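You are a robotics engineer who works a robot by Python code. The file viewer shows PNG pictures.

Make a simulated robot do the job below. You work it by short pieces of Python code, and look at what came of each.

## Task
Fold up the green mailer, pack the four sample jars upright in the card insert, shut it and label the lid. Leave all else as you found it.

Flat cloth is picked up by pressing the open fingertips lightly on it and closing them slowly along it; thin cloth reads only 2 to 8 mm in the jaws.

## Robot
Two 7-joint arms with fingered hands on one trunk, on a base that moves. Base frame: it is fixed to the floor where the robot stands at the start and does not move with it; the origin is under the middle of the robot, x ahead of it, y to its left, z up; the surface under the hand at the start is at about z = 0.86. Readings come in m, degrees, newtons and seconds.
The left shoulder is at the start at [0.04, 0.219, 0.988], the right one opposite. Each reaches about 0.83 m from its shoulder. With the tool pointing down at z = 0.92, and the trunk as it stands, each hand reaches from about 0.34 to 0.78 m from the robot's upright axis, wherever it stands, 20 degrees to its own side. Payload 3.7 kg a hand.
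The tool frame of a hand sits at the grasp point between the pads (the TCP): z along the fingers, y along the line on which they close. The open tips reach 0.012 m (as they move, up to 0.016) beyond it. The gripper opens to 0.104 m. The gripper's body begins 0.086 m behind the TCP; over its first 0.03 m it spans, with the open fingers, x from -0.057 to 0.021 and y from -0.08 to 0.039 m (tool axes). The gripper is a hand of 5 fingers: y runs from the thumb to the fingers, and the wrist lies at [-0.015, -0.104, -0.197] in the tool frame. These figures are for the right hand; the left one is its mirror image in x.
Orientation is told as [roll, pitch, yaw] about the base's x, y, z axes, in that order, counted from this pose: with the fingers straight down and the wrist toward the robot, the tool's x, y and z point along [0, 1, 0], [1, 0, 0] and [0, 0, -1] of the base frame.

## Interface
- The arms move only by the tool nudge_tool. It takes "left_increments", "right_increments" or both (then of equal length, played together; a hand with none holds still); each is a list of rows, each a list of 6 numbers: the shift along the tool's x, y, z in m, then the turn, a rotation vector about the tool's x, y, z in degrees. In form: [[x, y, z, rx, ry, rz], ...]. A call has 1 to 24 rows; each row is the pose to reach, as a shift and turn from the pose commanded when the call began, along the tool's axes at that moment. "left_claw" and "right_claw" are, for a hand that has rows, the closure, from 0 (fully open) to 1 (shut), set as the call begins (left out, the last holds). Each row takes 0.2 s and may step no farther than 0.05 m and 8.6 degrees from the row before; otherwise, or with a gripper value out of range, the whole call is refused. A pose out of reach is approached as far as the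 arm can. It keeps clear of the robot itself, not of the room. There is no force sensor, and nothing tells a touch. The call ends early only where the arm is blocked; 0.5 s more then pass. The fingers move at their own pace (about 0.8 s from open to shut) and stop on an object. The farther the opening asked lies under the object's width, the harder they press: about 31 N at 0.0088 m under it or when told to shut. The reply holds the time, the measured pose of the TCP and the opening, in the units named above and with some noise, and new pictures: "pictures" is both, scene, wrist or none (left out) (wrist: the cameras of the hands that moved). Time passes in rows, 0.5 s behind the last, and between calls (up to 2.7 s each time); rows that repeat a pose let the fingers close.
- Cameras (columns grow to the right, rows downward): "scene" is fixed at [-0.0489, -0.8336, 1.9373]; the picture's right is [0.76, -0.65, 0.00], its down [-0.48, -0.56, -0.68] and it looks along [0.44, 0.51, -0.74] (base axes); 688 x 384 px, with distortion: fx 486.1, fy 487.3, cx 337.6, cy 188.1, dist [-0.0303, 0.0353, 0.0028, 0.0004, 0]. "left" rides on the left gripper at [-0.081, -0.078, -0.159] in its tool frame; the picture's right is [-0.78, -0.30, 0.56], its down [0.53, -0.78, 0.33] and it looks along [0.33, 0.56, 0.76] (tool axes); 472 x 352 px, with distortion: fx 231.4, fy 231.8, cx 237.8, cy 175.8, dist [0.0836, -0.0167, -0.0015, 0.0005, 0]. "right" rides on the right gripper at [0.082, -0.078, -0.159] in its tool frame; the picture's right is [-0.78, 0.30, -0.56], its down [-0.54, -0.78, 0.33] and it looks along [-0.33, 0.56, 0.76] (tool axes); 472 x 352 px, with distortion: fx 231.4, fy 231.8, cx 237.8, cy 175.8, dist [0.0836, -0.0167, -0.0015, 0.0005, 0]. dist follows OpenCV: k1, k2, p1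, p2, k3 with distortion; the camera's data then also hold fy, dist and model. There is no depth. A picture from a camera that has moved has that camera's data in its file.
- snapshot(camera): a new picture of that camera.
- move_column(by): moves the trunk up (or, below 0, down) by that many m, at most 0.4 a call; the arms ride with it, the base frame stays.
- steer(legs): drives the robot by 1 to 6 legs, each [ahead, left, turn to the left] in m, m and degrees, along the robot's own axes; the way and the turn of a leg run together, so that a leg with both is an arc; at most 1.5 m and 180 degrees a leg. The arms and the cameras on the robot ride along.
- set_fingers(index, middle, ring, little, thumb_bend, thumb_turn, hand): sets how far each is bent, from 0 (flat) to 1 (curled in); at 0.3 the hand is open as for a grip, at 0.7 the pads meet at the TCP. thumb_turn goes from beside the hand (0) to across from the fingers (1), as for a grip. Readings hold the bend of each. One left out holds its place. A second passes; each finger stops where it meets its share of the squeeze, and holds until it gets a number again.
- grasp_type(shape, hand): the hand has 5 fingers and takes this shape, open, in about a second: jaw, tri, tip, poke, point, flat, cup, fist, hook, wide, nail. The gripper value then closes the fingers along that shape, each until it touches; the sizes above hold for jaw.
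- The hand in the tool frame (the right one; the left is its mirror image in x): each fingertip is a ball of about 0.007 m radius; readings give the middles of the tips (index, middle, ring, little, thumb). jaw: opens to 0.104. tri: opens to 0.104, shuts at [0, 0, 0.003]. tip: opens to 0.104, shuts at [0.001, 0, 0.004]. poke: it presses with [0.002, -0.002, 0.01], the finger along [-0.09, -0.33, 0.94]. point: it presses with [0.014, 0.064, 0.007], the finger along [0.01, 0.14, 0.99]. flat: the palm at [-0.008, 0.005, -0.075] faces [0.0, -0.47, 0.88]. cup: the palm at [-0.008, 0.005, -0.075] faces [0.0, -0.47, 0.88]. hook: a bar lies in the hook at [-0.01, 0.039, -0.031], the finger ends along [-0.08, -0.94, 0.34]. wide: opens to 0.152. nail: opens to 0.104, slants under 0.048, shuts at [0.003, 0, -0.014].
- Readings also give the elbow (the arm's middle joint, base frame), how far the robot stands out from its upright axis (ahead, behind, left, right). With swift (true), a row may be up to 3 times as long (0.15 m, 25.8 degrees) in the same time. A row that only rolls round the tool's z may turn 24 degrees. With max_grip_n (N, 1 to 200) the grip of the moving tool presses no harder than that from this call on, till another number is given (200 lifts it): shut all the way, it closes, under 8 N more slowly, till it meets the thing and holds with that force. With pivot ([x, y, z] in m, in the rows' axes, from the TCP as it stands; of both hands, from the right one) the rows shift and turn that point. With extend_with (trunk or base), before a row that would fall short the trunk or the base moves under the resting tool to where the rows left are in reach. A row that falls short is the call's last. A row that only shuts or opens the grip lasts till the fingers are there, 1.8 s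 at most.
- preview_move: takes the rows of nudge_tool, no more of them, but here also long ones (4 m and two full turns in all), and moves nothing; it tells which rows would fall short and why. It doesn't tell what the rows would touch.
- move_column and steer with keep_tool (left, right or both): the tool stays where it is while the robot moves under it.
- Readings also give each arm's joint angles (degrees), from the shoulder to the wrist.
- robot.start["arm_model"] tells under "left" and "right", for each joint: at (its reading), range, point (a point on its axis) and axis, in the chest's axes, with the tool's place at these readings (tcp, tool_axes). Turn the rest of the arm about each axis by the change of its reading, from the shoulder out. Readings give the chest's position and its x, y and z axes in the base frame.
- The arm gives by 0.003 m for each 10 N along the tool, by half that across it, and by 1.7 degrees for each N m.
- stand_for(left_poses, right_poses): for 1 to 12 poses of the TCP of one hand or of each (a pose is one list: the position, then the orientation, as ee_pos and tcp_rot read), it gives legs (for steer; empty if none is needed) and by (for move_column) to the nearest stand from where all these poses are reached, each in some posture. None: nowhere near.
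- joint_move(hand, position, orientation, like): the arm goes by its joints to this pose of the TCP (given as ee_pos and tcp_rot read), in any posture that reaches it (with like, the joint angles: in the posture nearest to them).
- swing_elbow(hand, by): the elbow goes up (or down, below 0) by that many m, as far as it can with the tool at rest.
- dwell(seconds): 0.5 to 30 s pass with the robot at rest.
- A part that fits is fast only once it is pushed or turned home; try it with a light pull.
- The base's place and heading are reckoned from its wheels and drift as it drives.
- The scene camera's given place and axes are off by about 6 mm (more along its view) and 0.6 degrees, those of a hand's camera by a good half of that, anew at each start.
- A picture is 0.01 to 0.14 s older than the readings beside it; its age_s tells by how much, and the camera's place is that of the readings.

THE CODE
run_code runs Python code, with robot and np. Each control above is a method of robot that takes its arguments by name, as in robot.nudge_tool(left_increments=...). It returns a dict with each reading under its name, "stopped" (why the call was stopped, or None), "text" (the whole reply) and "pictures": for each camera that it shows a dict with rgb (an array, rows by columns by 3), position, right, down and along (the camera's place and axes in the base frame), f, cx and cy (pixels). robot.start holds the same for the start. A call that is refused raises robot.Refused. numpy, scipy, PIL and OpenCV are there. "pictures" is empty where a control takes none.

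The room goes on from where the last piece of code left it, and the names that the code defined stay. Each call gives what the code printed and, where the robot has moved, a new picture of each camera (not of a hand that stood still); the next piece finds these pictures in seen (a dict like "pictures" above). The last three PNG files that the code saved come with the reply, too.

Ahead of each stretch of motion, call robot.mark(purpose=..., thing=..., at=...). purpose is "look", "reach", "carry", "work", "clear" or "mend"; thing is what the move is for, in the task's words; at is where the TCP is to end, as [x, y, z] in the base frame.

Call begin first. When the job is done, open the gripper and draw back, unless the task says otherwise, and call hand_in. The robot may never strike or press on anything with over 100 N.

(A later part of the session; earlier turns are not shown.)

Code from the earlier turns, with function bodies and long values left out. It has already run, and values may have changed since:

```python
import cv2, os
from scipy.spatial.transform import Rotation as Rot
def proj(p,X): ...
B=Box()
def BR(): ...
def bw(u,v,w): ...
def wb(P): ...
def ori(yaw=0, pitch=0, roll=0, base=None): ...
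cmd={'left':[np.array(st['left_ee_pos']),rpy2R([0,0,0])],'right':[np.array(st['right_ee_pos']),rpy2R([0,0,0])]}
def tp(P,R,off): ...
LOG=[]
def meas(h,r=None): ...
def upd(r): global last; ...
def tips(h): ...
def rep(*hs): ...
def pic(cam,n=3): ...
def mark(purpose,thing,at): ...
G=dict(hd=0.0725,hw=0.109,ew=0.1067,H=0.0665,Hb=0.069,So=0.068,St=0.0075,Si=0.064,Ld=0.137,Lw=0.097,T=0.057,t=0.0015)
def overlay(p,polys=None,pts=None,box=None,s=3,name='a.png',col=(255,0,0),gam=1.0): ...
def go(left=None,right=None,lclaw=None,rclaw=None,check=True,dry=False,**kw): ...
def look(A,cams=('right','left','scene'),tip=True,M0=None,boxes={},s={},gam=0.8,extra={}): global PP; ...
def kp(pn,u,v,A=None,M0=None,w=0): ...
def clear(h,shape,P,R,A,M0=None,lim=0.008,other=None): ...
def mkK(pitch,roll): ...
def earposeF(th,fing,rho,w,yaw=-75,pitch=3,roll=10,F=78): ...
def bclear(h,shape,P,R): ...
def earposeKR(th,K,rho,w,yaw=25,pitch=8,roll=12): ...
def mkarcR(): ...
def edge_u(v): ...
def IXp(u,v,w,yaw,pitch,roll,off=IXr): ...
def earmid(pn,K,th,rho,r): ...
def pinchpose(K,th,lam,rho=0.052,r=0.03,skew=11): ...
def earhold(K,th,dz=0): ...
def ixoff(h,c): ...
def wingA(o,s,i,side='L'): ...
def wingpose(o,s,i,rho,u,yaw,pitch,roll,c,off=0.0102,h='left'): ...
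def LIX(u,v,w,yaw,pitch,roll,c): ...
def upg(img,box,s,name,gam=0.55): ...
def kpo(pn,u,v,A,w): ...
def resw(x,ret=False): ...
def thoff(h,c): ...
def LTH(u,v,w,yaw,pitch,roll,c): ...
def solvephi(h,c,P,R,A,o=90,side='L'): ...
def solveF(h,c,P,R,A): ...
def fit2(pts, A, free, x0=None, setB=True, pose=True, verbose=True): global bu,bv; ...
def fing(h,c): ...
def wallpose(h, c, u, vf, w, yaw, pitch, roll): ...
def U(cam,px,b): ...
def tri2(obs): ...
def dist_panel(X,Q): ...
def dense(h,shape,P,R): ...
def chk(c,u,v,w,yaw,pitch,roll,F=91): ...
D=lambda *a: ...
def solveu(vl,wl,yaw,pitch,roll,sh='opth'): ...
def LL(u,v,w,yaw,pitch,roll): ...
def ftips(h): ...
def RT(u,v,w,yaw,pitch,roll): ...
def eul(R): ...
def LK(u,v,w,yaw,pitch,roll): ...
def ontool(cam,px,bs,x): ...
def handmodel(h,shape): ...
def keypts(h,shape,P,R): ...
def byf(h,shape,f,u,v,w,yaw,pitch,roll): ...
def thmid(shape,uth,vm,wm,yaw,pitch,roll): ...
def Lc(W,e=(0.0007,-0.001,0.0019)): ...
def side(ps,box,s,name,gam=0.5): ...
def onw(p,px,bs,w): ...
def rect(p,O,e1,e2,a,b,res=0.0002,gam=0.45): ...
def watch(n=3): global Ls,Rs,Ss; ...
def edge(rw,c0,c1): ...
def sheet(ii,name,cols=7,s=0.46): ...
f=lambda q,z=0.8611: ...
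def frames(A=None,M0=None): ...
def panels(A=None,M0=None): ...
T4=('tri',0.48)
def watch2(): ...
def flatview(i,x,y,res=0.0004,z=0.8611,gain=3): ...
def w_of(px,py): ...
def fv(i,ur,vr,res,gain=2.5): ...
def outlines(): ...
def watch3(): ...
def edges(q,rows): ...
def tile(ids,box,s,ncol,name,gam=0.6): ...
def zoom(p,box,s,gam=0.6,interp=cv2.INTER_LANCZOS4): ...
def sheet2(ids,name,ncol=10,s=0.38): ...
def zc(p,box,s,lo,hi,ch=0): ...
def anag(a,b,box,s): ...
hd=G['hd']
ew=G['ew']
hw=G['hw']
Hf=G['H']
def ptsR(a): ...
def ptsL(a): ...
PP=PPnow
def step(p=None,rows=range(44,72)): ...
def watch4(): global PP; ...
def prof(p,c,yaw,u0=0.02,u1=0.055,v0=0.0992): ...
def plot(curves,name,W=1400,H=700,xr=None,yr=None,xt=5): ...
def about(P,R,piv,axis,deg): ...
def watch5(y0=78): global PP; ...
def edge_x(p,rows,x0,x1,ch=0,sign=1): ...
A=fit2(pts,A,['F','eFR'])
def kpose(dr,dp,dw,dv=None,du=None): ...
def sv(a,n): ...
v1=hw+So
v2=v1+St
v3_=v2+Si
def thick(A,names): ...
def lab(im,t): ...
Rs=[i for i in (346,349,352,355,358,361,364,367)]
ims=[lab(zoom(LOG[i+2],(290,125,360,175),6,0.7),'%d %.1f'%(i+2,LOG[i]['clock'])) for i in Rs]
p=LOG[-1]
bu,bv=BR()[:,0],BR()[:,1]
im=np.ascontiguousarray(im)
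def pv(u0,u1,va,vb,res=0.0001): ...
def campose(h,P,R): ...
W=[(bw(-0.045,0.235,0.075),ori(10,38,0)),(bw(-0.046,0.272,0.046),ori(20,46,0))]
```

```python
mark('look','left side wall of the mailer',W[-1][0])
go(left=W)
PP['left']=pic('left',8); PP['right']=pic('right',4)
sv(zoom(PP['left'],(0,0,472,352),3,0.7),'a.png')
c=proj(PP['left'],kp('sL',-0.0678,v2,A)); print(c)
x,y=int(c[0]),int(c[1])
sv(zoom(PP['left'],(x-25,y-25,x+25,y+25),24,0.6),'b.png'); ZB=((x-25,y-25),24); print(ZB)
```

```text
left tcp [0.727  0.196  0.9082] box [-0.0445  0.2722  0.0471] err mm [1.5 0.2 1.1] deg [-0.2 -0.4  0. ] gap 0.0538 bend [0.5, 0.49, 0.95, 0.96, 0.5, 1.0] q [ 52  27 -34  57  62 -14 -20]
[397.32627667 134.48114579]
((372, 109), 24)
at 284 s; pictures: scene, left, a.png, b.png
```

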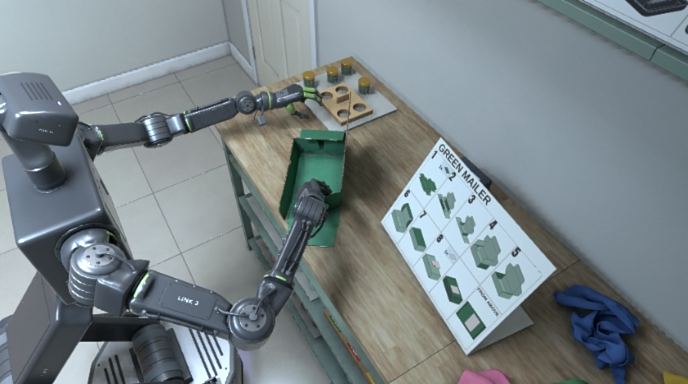

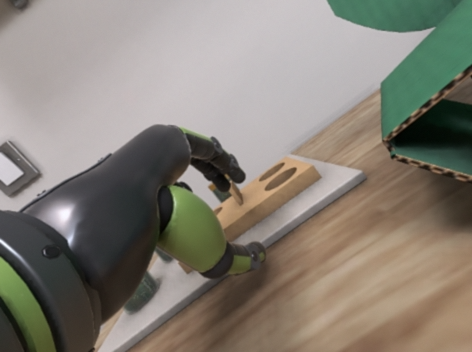

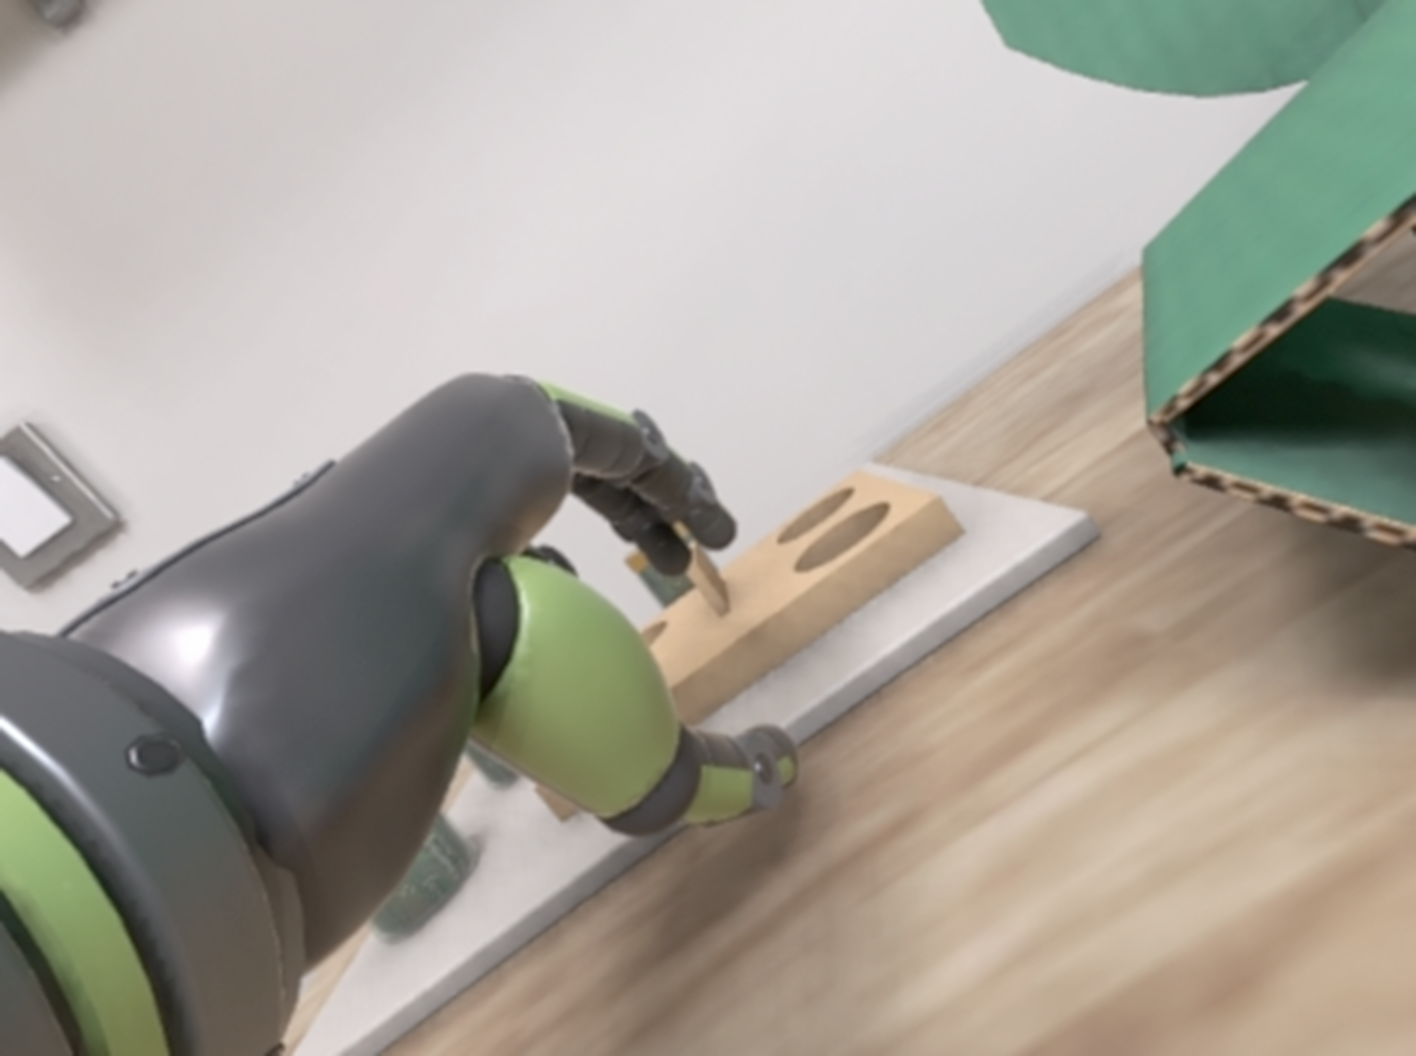

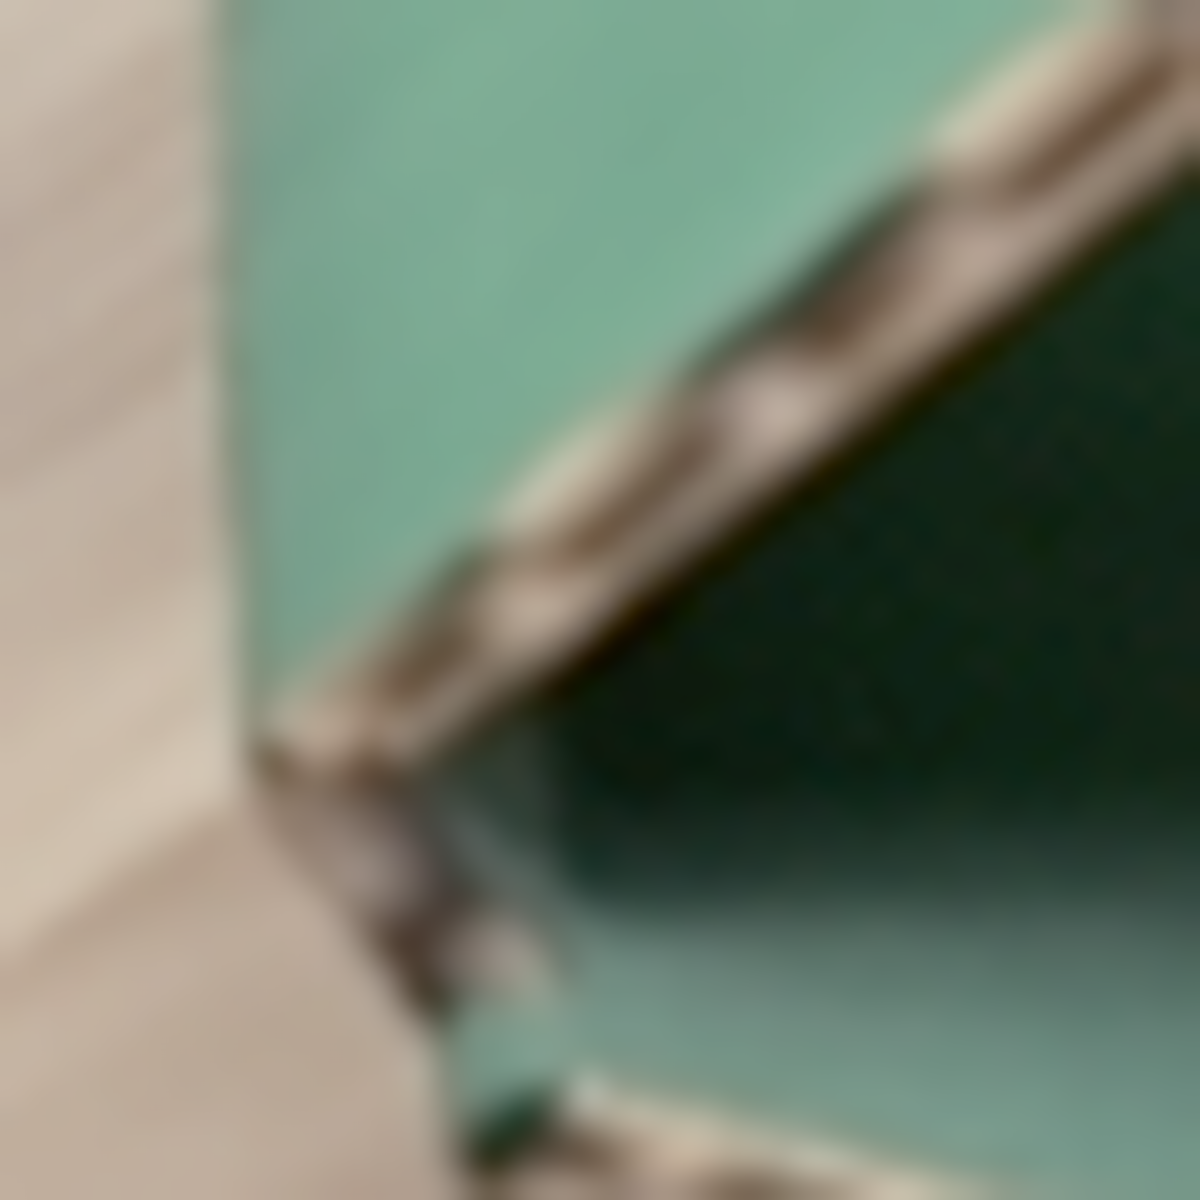

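```python
p=[q for q in LOG if q['cam']=='left'][-1]
im=rect(p,bw(-0.0678,0,0),-bv,np.array([0,0,1.]),(-0.168,-0.108),(0.025,0.08),res=0.00005,gam=0.6)
im=np.ascontiguousarray(im)
for v in np.arange(0.11,0.168,0.005):
    x=int((0.168-v)/0.00005); cv2.line(im,(x,0),(x,12),(255,0,0),1); cv2.putText(im,'%d'%round(v*1000),(x-14,28),cv2.FONT_HERSHEY_SIMPLEX,0.45,(255,0,0),1)
for w in np.arange(0.03,0.08,0.005):
    y=int((0.08-w)/0.00005); cv2.line(im,(0,y),(12,y),(255,0,0),1); cv2.putText(im,'%d'%round(w*1000),(14,y+4),cv2.FONT_HERSHEY_SIMPLEX,0.45,(255,0,0),1)
sv(im,'a.png')
```

```text
at 284 s; pictures: a.png
```

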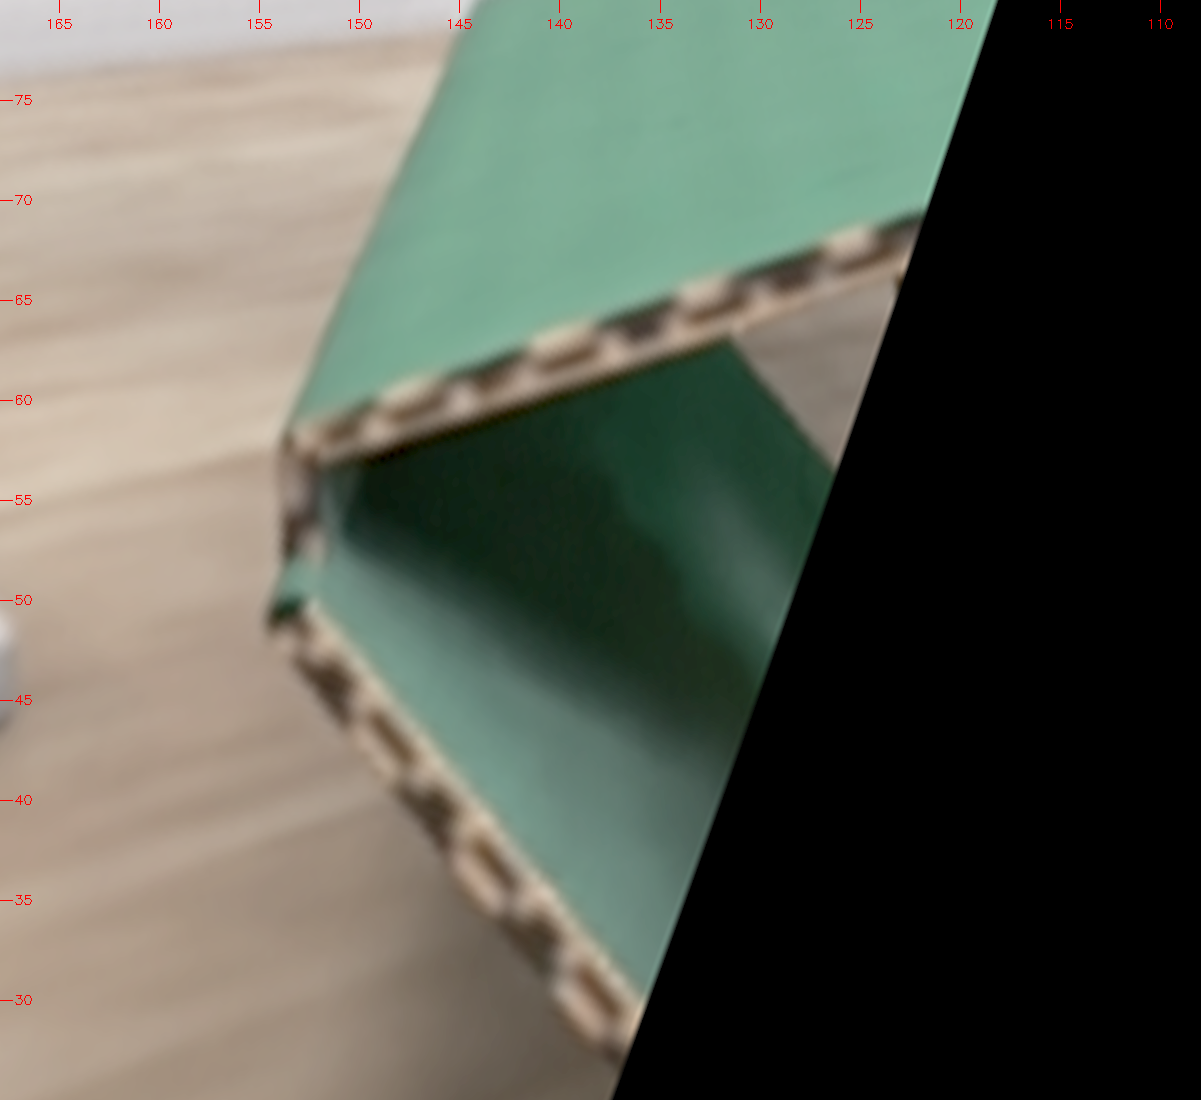

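```python
A.update(oL=49.7,sL=40,iL=71.3)
RP=ori(0,27,-29)
W=[(bw(-0.035,0.225,0.088),ori(10,37,-12)),(bw(-0.02,0.168,0.100),RP)]
for P,R in W: print(np.round(campose('left',P,R),3),clear('left',T4,P,R,A,lim=0.02),clear('left',('tri',0.0),P,R,A,lim=0.02))
go(left=W,dry=True);
```

```text
[-0.19   0.151  0.179] [] []
[-0.17   0.174  0.223] [] [(12, 'thumb15', 'iL'), (12, 'thumb15', 'sL'), (16, 'thumb15', 'oL')]
7 rows left hand would fall short: row 7 (row 7: the arm is stretched; short by 0.016 m and 7.0 degrees; no clear posture reaches the last pose from here; it does with the base 0.1 m ahead and 0.0 to the left; it does with the tool turned by [19.0, -19.0, 14.0] degrees about the base axes; with extend_with the robot looks for a place from which the rows are in reach)
left fingertips at the last pose, as now bent (base frame): [[0.686, 0.075, 0.98], [0.7, 0.083, 0.972], [0.69, 0.153, 0.992], [0.698, 0.164, 0.993], [0.649, 0.124, 0.946]]
at 284 s; pictures: scene
```

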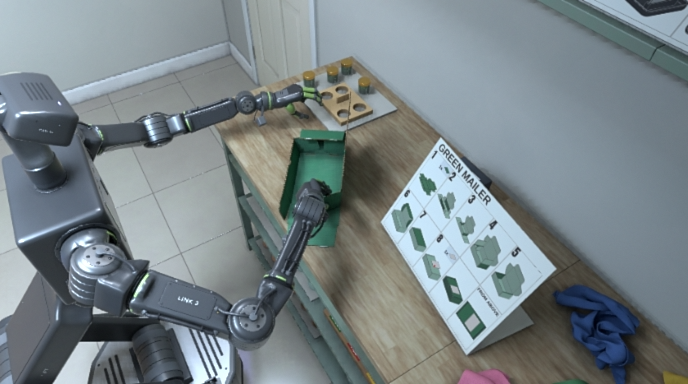

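```python
fd=np.array([0.09,-0.33,0.94]); fd/=np.linalg.norm(fd)
def spin(R,psi): return Rot.from_rotvec(-np.radians(psi)*(R@fd)).as_matrix()@R
for psi in (15,25,35,45):
    R=spin(RP,psi); P=bw(-0.025,0.165,0.095); P2=bw(-0.025,0.148,0.068)
    print(psi,np.round(eul(R),1),'cam',np.round(campose('left',P2,R),3),'finger',np.round(BR().T@R@fd,2),'wrist',np.round(P+R@np.array([0.015,-0.104,-0.197]),3))
    go(left=[(P,R),(P2,R)],dry=True)
```

```text
15 [ 14.2  21.2 -29.8] cam [-0.16   0.123  0.206] finger [ 0.1  -0.38 -0.92] wrist [0.588 0.282 1.071]
7 rows every row is in reach
left fingertips at the last pose, as now bent (base frame): [[0.676, 0.068, 0.945], [0.687, 0.08, 0.937], [0.662, 0.144, 0.962], [0.668, 0.156, 0.962], [0.626, 0.108, 0.917]]
25 [ 23.3  17.3 -29.6] cam [-0.145  0.105  0.215] finger [ 0.1  -0.38 -0.92] wrist [0.568 0.263 1.082]
7 rows every row is in reach
left fingertips at the last pose, as now bent (base frame): [[0.68, 0.071, 0.943], [0.689, 0.085, 0.934], [0.656, 0.144, 0.963], [0.66, 0.157, 0.964], [0.623, 0.104, 0.919]]
35 [ 32.3  13.5 -28.6] cam [-0.127  0.09   0.223] finger [ 0.1  -0.38 -0.92] wrist [0.552 0.242 1.093]
7 rows every row is in reach
left fingertips at the last pose, as now bent (base frame): [[0.684, 0.076, 0.94], [0.689, 0.091, 0.932], [0.65, 0.143, 0.965], [0.651, 0.156, 0.966], [0.621, 0.099, 0.922]]
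45 [ 41.2   9.9 -27.2] cam [-0.106  0.078  0.23 ] finger [ 0.1  -0.38 -0.92] wrist [0.541 0.218 1.104]
7 rows every row is in reach
left fingertips at the last pose, as now bent (base frame): [[0.687, 0.08, 0.938], [0.689, 0.096, 0.93], [0.644, 0.141, 0.967], [0.643, 0.154, 0.968], [0.62, 0.094, 0.924]]
at 284 s; pictures: scene
```

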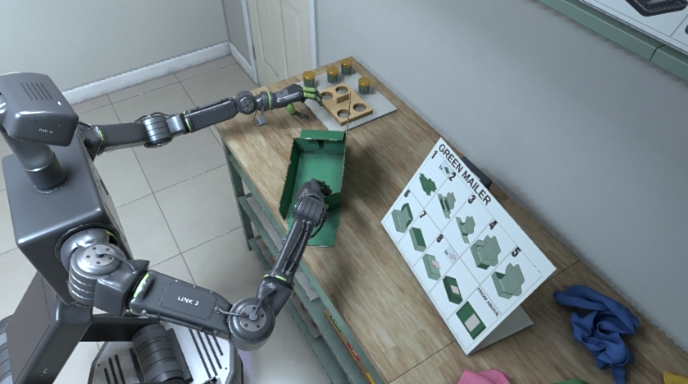

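```python
RP=ori(18,25,-29)
W=[(bw(-0.036,0.225,0.088),ori(19,36,-14)),(bw(-0.025,0.166,0.104),RP)]
for P,R in W: print(clear('left',T4,P,R,A,lim=0.02),clear('left',('tri',0.0),P,R,A,lim=0.02))
mark('mend','outer top crease of the left side wall',bw(-0.025,0.125,0.066))
go(left=W)
r=upd(robot.grasp_type(shape='poke',hand='left')); rep('left')
P,R=meas('left'); print(np.round((np.array(tips('left'))-P)@R,4)); print(np.round([wb(t) for t in tips('left')],4))
look(A,cams=('left','right'),boxes={'right':(200,60,400,260)},s={'right':5})
```

```text
[] []
[] [(10, 'thumb15', 'iL'), (12, 'thumb15', 'sL'), (18, 'thumb15', 'oL')]
left tcp [0.6687 0.1058 0.9686] box [-0.0221  0.1672  0.1075] err mm [2.9 1.2 3.5] deg [-0.1 -0.  -0.1] gap 0.0538 bend [0.5, 0.49, 0.95, 0.96, 0.5, 1.0] q [ 66  22 -34  50  82 -50 -14]
left tcp [0.6664 0.1054 0.9683] box [-0.0235  0.1653  0.1072] err mm [ 1.5 -0.7  3.2] deg [-0.1 -0.  -0.1] gap 0.0001 bend [0.67, 0.92, 0.93, 0.92, 1.0, 0.96] q [ 65  22 -34  51  82 -50 -14]
[[-0.0027  0.0059  0.0049]
 [ 0.0088 -0.0028 -0.0447]
 [ 0.0248 -0.0071 -0.0512]
 [ 0.0391 -0.009  -0.0568]
 [-0.0093  0.0005 -0.0399]]
[[-0.0157  0.1628  0.107 ]
 [-0.0489  0.188   0.1375]
 [-0.0571  0.2033  0.1338]
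 [-0.0626  0.2176  0.1311]
 [-0.0424  0.171   0.1431]]
at 287 s; pictures: scene, left, a.png, b.png
```

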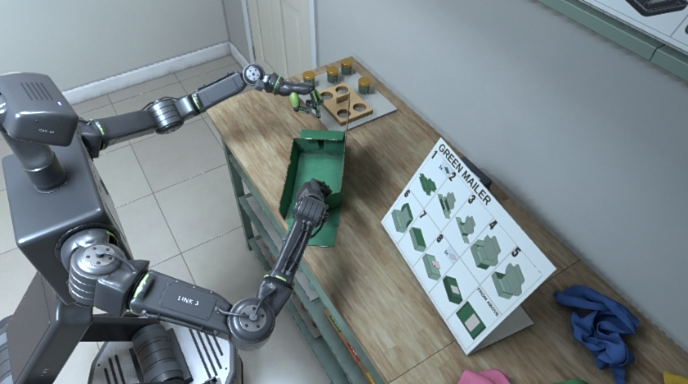

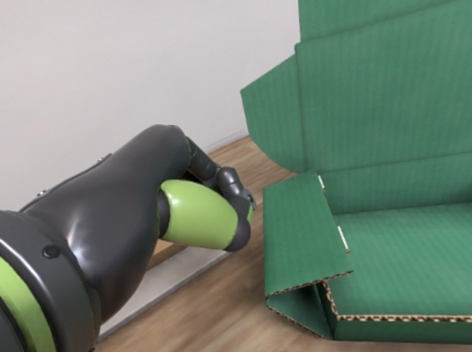

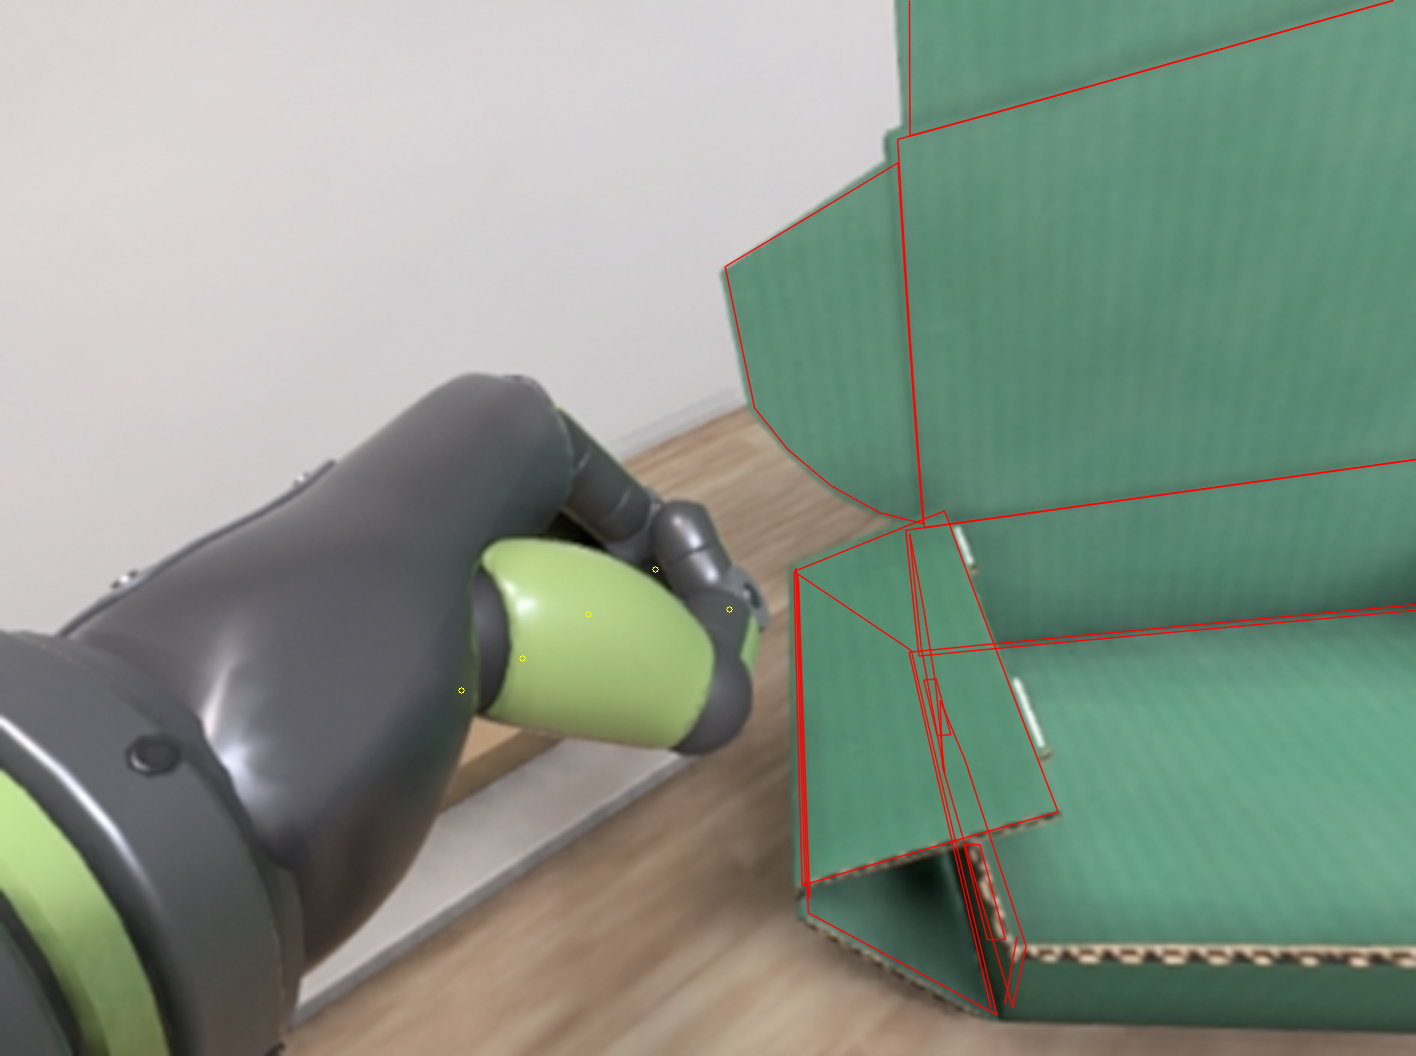

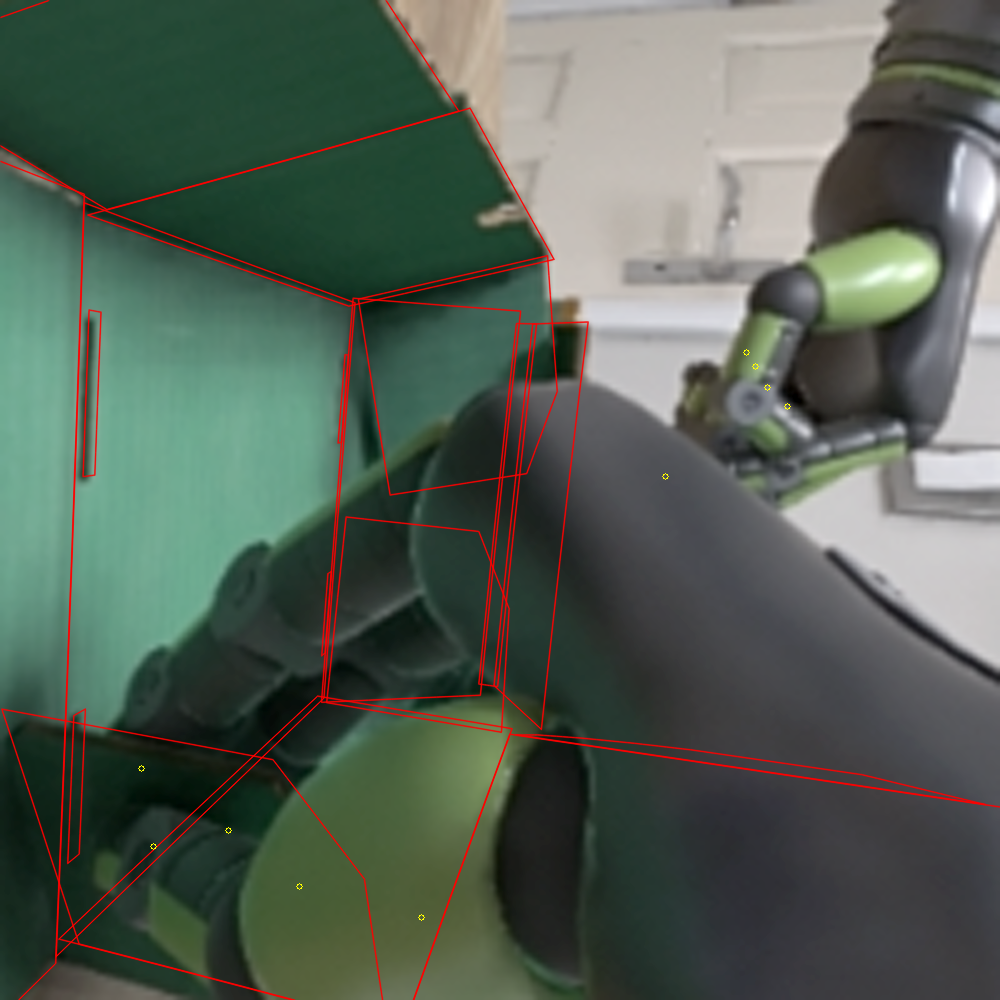

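```python
PK=np.array([-0.0027,0.0059,0.0049])
Aa=np.array([0.1085,-0.0015]); St2=0.0066
e2=lambda d: np.array([np.cos(np.radians(d)),np.sin(np.radians(d))])
def four(o,s,x,Ew=0.069):
    Bp=Aa+0.068*e2(o); C=Bp+St2*e2(o+s); E=np.array([0.1045,Ew+0.0014])
    d=np.degrees(np.arctan2(*(E-C)[::-1]))%360
    Q=C+x*e2(d)+0.0084*e2(d-90)
    return Q,C,d
def pokeP(u,Q,R,err=(0.0015,-0.0007,0.003)): return tp(bw(u,Q[0],Q[1])-D(*err),R,PK)
def pp(o,s,x,dl,Ew=0.069,u=-0.018):
    Q,C,d=four(o,s,x,Ew); rad=(C-Aa)/np.linalg.norm(C-Aa); Qc=Q-dl*rad
    print((o,s),'Q',np.round(Q,4),'C',np.round(C,4),'dir',round(d),'i',round(d-o-s),'r',round(np.linalg.norm(Q-Aa),4))
    return pokeP(u,Qc,RP)
W=[(pp(49.7,40,0.0035,-0.006,0.0715),RP,2),(pp(49.7,40,0.0035,0.002,0.0715),RP,2),(pp(58,45,0.0025,0.0035,0.070),RP,2),(pp(66,55,0.0017,0.005),RP,2)]
pp(66,90,0.003,0.0085,0.066); pp(66,125,0.004,0.014,0.065)
mark('work','outer top crease of the left side wall',W[-1][0])
go(left=W)
def tipq(): 
    t=wb(tips('left')[0]); print('tip',np.round(t,4),'r',round(np.linalg.norm(t[1:]-Aa),4),'ang',round(np.degrees(np.arctan2(*(t[1:]-Aa)[::-1])),1),'cmd tip',np.round(wb(cmd['left'][0]+cmd['left'][1]@PK),4))
tipq()
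PP['left']=pic('left',4); PP['right']=pic('right',3)
sv(zoom(PP['left'],(200,120,400,352),5,0.7),'a.png'); sv(zoom(PP['right'],(200,60,400,260),5,0.7),'b.png')
```

```text
(49.7, 40) Q [0.1518 0.066 ] C [0.1525 0.057 ] dir 162 i 72 r 0.0802
(49.7, 40) Q [0.1518 0.066 ] C [0.1525 0.057 ] dir 162 i 72 r 0.0802
(58, 45) Q [0.1425 0.0713] C [0.143  0.0626] dir 167 i 64 r 0.0804
(66, 55) Q [0.1323 0.0748] C [0.1328 0.0663] dir 172 i 51 r 0.08
(66, 90) Q [0.1285 0.0721] C [0.1301 0.0633] dir 171 i 15 r 0.0762
(66, 125) Q [0.1281 0.0685] C [0.1297 0.0594] dir 164 i -27 r 0.0727
left tcp [0.6434 0.0865 0.9345] box [-0.0264  0.1356  0.0734] err mm [0.8 1.9 6.1] deg [ 0.1 -0.5  0.2] gap 0.0001 bend [0.7, 0.93, 0.95, 0.96, 1.0, 1.0] q [ 59  24 -37  60  80 -44  -9]
tip [-0.0217  0.1327  0.072 ] r 0.0774 ang 71.8 cmd tip [-0.0195  0.1313  0.0671]
at 289 s; pictures: scene, left, a.png, b.png
```

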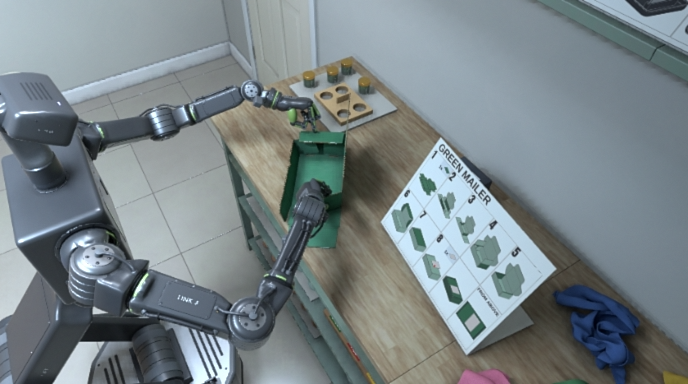

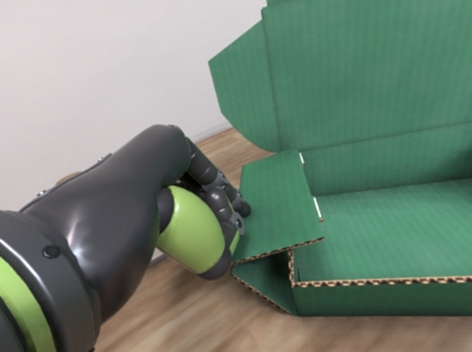

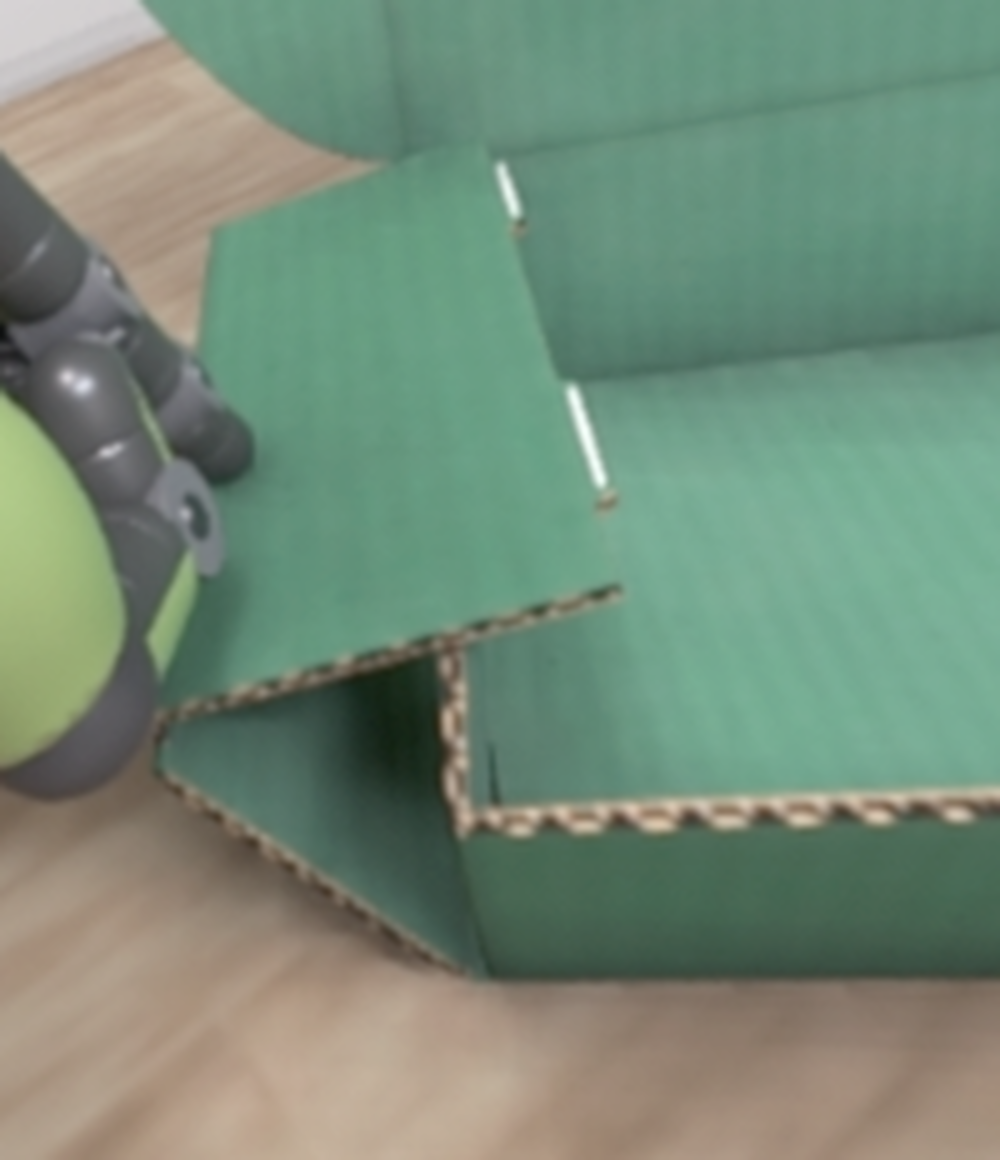

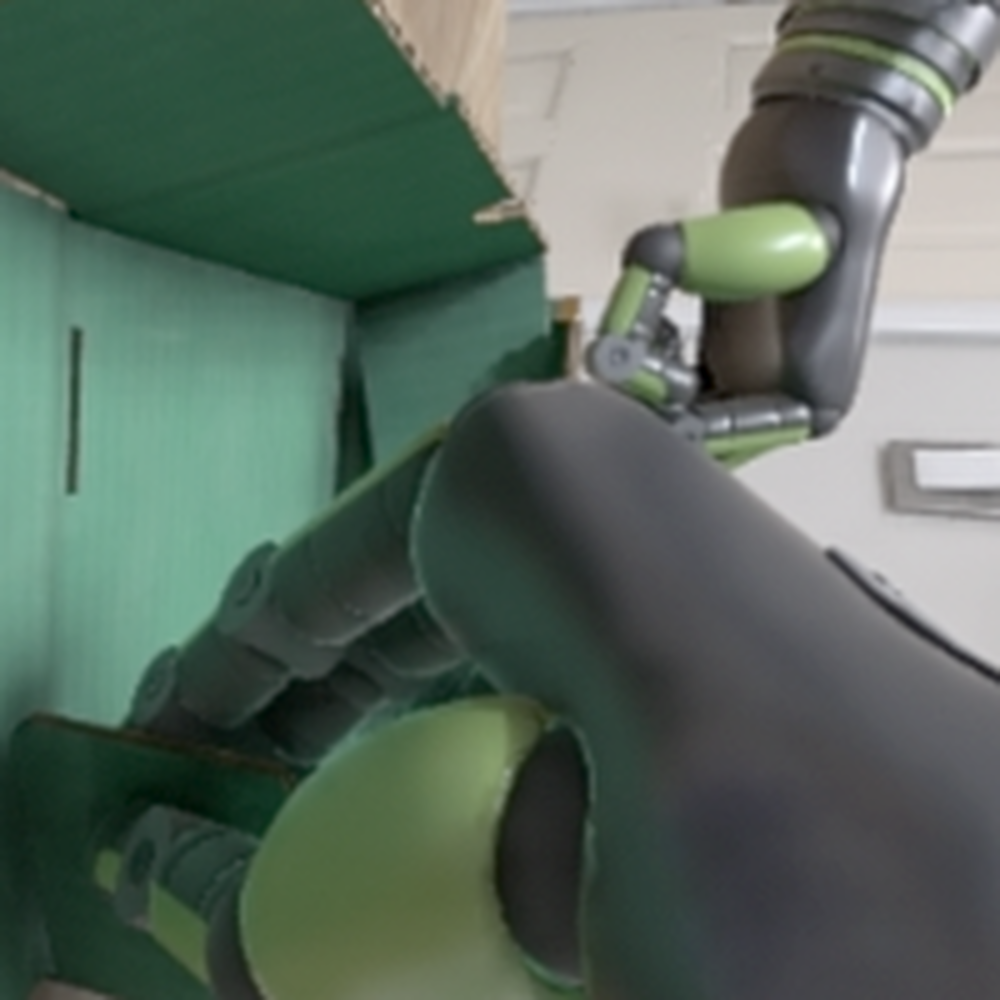

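```python
P,R=meas('left'); print(np.round((np.array(tips('left'))-P)@R,4))
Z=((200,120),5)
pts=[('left','iL',-0.0652,v3_,-0.003,(618,586),Z),('left','iL',-0.0678,v2,-0.003,(158,712),Z),('left','iL',0.0678,v2,-0.003,(213,230),Z),('left','iL',0.0652,v3_,-0.003,(485,146),Z),
('left','oL',-0.0722,v1,-0.0015,(160,768),Z),('left','oL',-0.0722,hw,-0.0015,(478,975),Z),
('left','F',-hd-Hf,ew,-0.0015,(462,822),Z),('left','F',-hd,0.05,-0.003,(850,981),Z)][:-1]
pts+=[('left','lid',hd+G['Hb'],0.0965,0,(405,163),Z)]
R5=((200,60),5)
pts+=[('right','base',-0.053,-0.1007,0,(77,327),R5),('right','base',-0.023,-0.1007,0,(71,493),R5),('right','F',-hd-Hf,ew,0,(545,250),R5)]
A2=fit2(pts,A,['oL','sL','iL','F'],setB=False)
p=[q for q in LOG if q['cam']=='left'][-1]
def endview(p,vv=(0.165,0.055),ww=(0.02,0.09),res=0.0001,u=-0.0678,gam=0.6):
    im=np.ascontiguousarray(rect(p,bw(u,0,0),-BR()[:,1],np.array([0,0,1.]),(-vv[0],-vv[1]),ww,res=res,gam=gam))
    for v in np.arange(np.ceil(vv[1]*100)/100,vv[0],0.01):
        x=int((vv[0]-v)/res); cv2.line(im,(x,0),(x,12),(255,0,0),1); cv2.putText(im,'%d'%round(v*1000),(x-14,28),cv2.FONT_HERSHEY_SIMPLEX,0.45,(255,0,0),1)
    for w in np.arange(np.ceil(ww[0]*100)/100,ww[1],0.01):
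        y=int((ww[1]-w)/res); cv2.line(im,(0,y),(12,y),(255,0,0),1); cv2.putText(im,'%d'%round(w*1000),(14,y+4),cv2.FONT_HERSHEY_SIMPLEX,0.45,(255,0,0),1)
    return im
im=endview(p); t=wb(tips('left')[0]); cv2.circle(im,(int((0.165-t[1])/0.0001),int((0.09-t[2])/0.0001)),70,(255,255,0),1); sv(im,'a.png')
overlay(PP['left'],thick(A2,['oL','sL','iL','F','eFL']),pts=list(tips('left')),box=(200,120,400,352),s=5,name='b.png',gam=0.7)
```

```text
[[-0.0024  0.0026  0.0045]
 [ 0.0094 -0.0039 -0.0472]
 [ 0.0243 -0.0069 -0.054 ]
 [ 0.0369 -0.0092 -0.0616]
 [-0.0063 -0.0029 -0.0406]]
d [-0.5 -3.4] 0.74 {'oL': np.float64(55.4), 'sL': np.float64(50.5), 'iL': np.float64(63.1), 'F': np.float64(74.9)} res [0.6 1.2 0.1 1.1 0.6 0.8 1.2 2.6 2.3 2.5 1.5] B [ 0.5664 -0.0282  0.8611] -44.9
at 289 s; pictures: a.png, b.png
```

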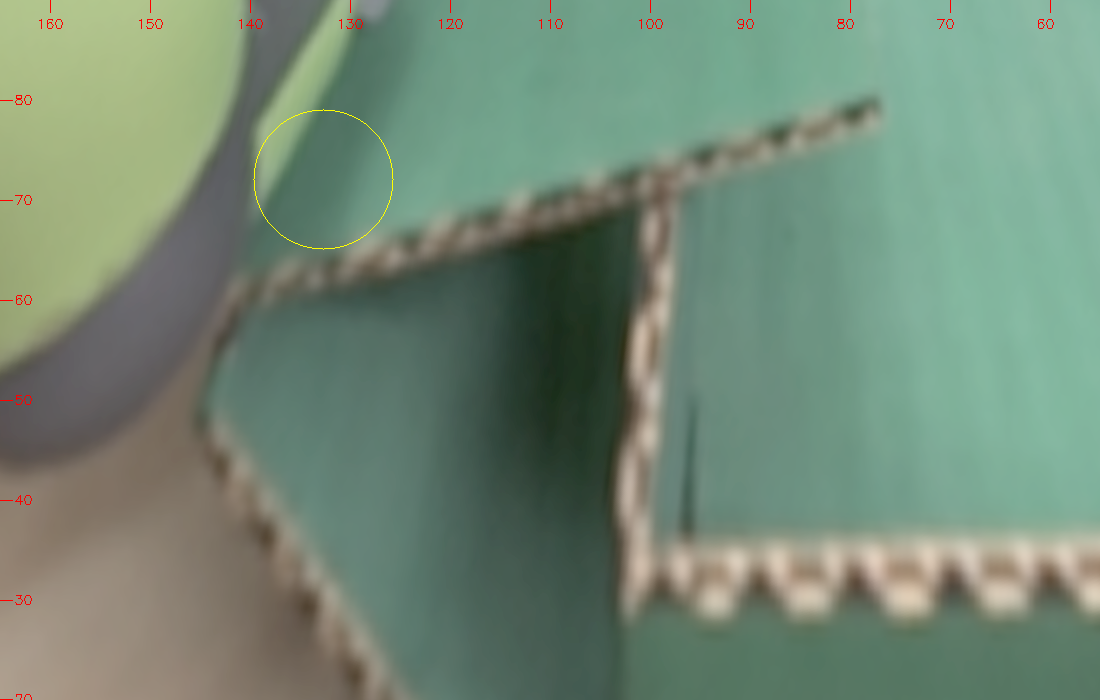

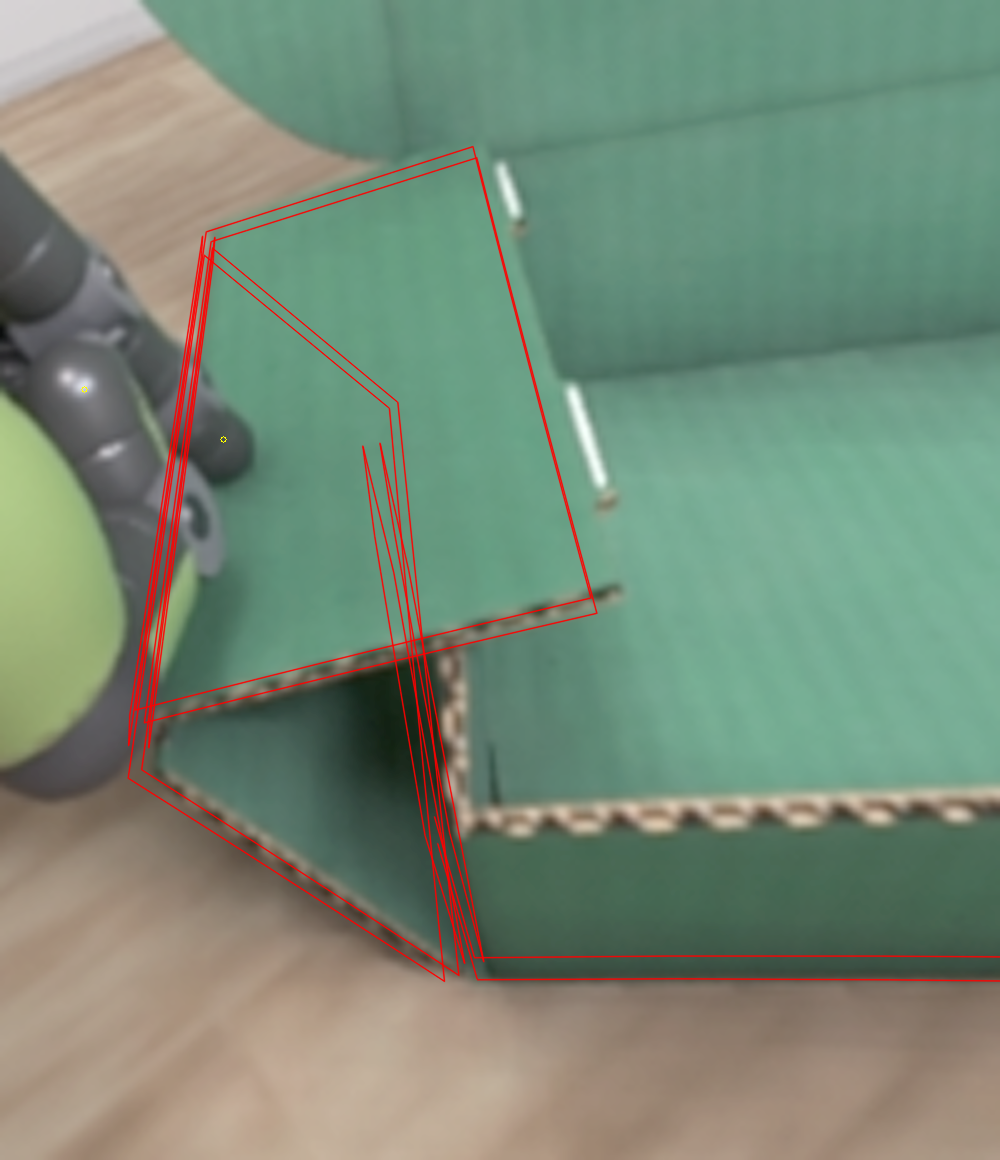

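```python
PK=np.array([-0.0024,0.003,0.0045])
W=[(pokeP(-0.018,(0.138,0.079),RP),RP,1),(pokeP(-0.018,(0.1495,0.0715),RP),RP,2)]
mark('mend','outer top crease of the left side wall',W[-1][0])
go(left=W); tipq()
def ev(n=4,**k):
    PP['left']=pic('left',n); p=LOG[-1]; im=endview(p,**k); t=wb(tips('left')[0]); vv=k.get('vv',(0.165,0.055)); ww=k.get('ww',(0.02,0.09)); res=k.get('res',0.0001)
    cv2.circle(im,(int((vv[0]-t[1])/res),int((ww[1]-t[2])/res)),int(0.007/res),(255,255,0),1); sv(im,'a.png')
    sv(zoom(PP['left'],(180,100,420,352),4,0.7),'b.png')
ev()
```

```text
left tcp [0.6581 0.0951 0.9318] box [-0.0221  0.1521  0.0707] err mm [ 2.4 -1.   1. ] deg [ 0.  -0.1 -0.2] gap 0.0001 bend [0.71, 0.93, 0.95, 0.96, 1.0, 1.0] q [ 61  22 -35  53  83 -46 -15]
tip [-0.0232  0.148   0.07  ] r 0.0817 ang 61.1 cmd tip [-0.0195  0.1502  0.0685]
at 290 s; pictures: scene, left, a.png, b.png
```

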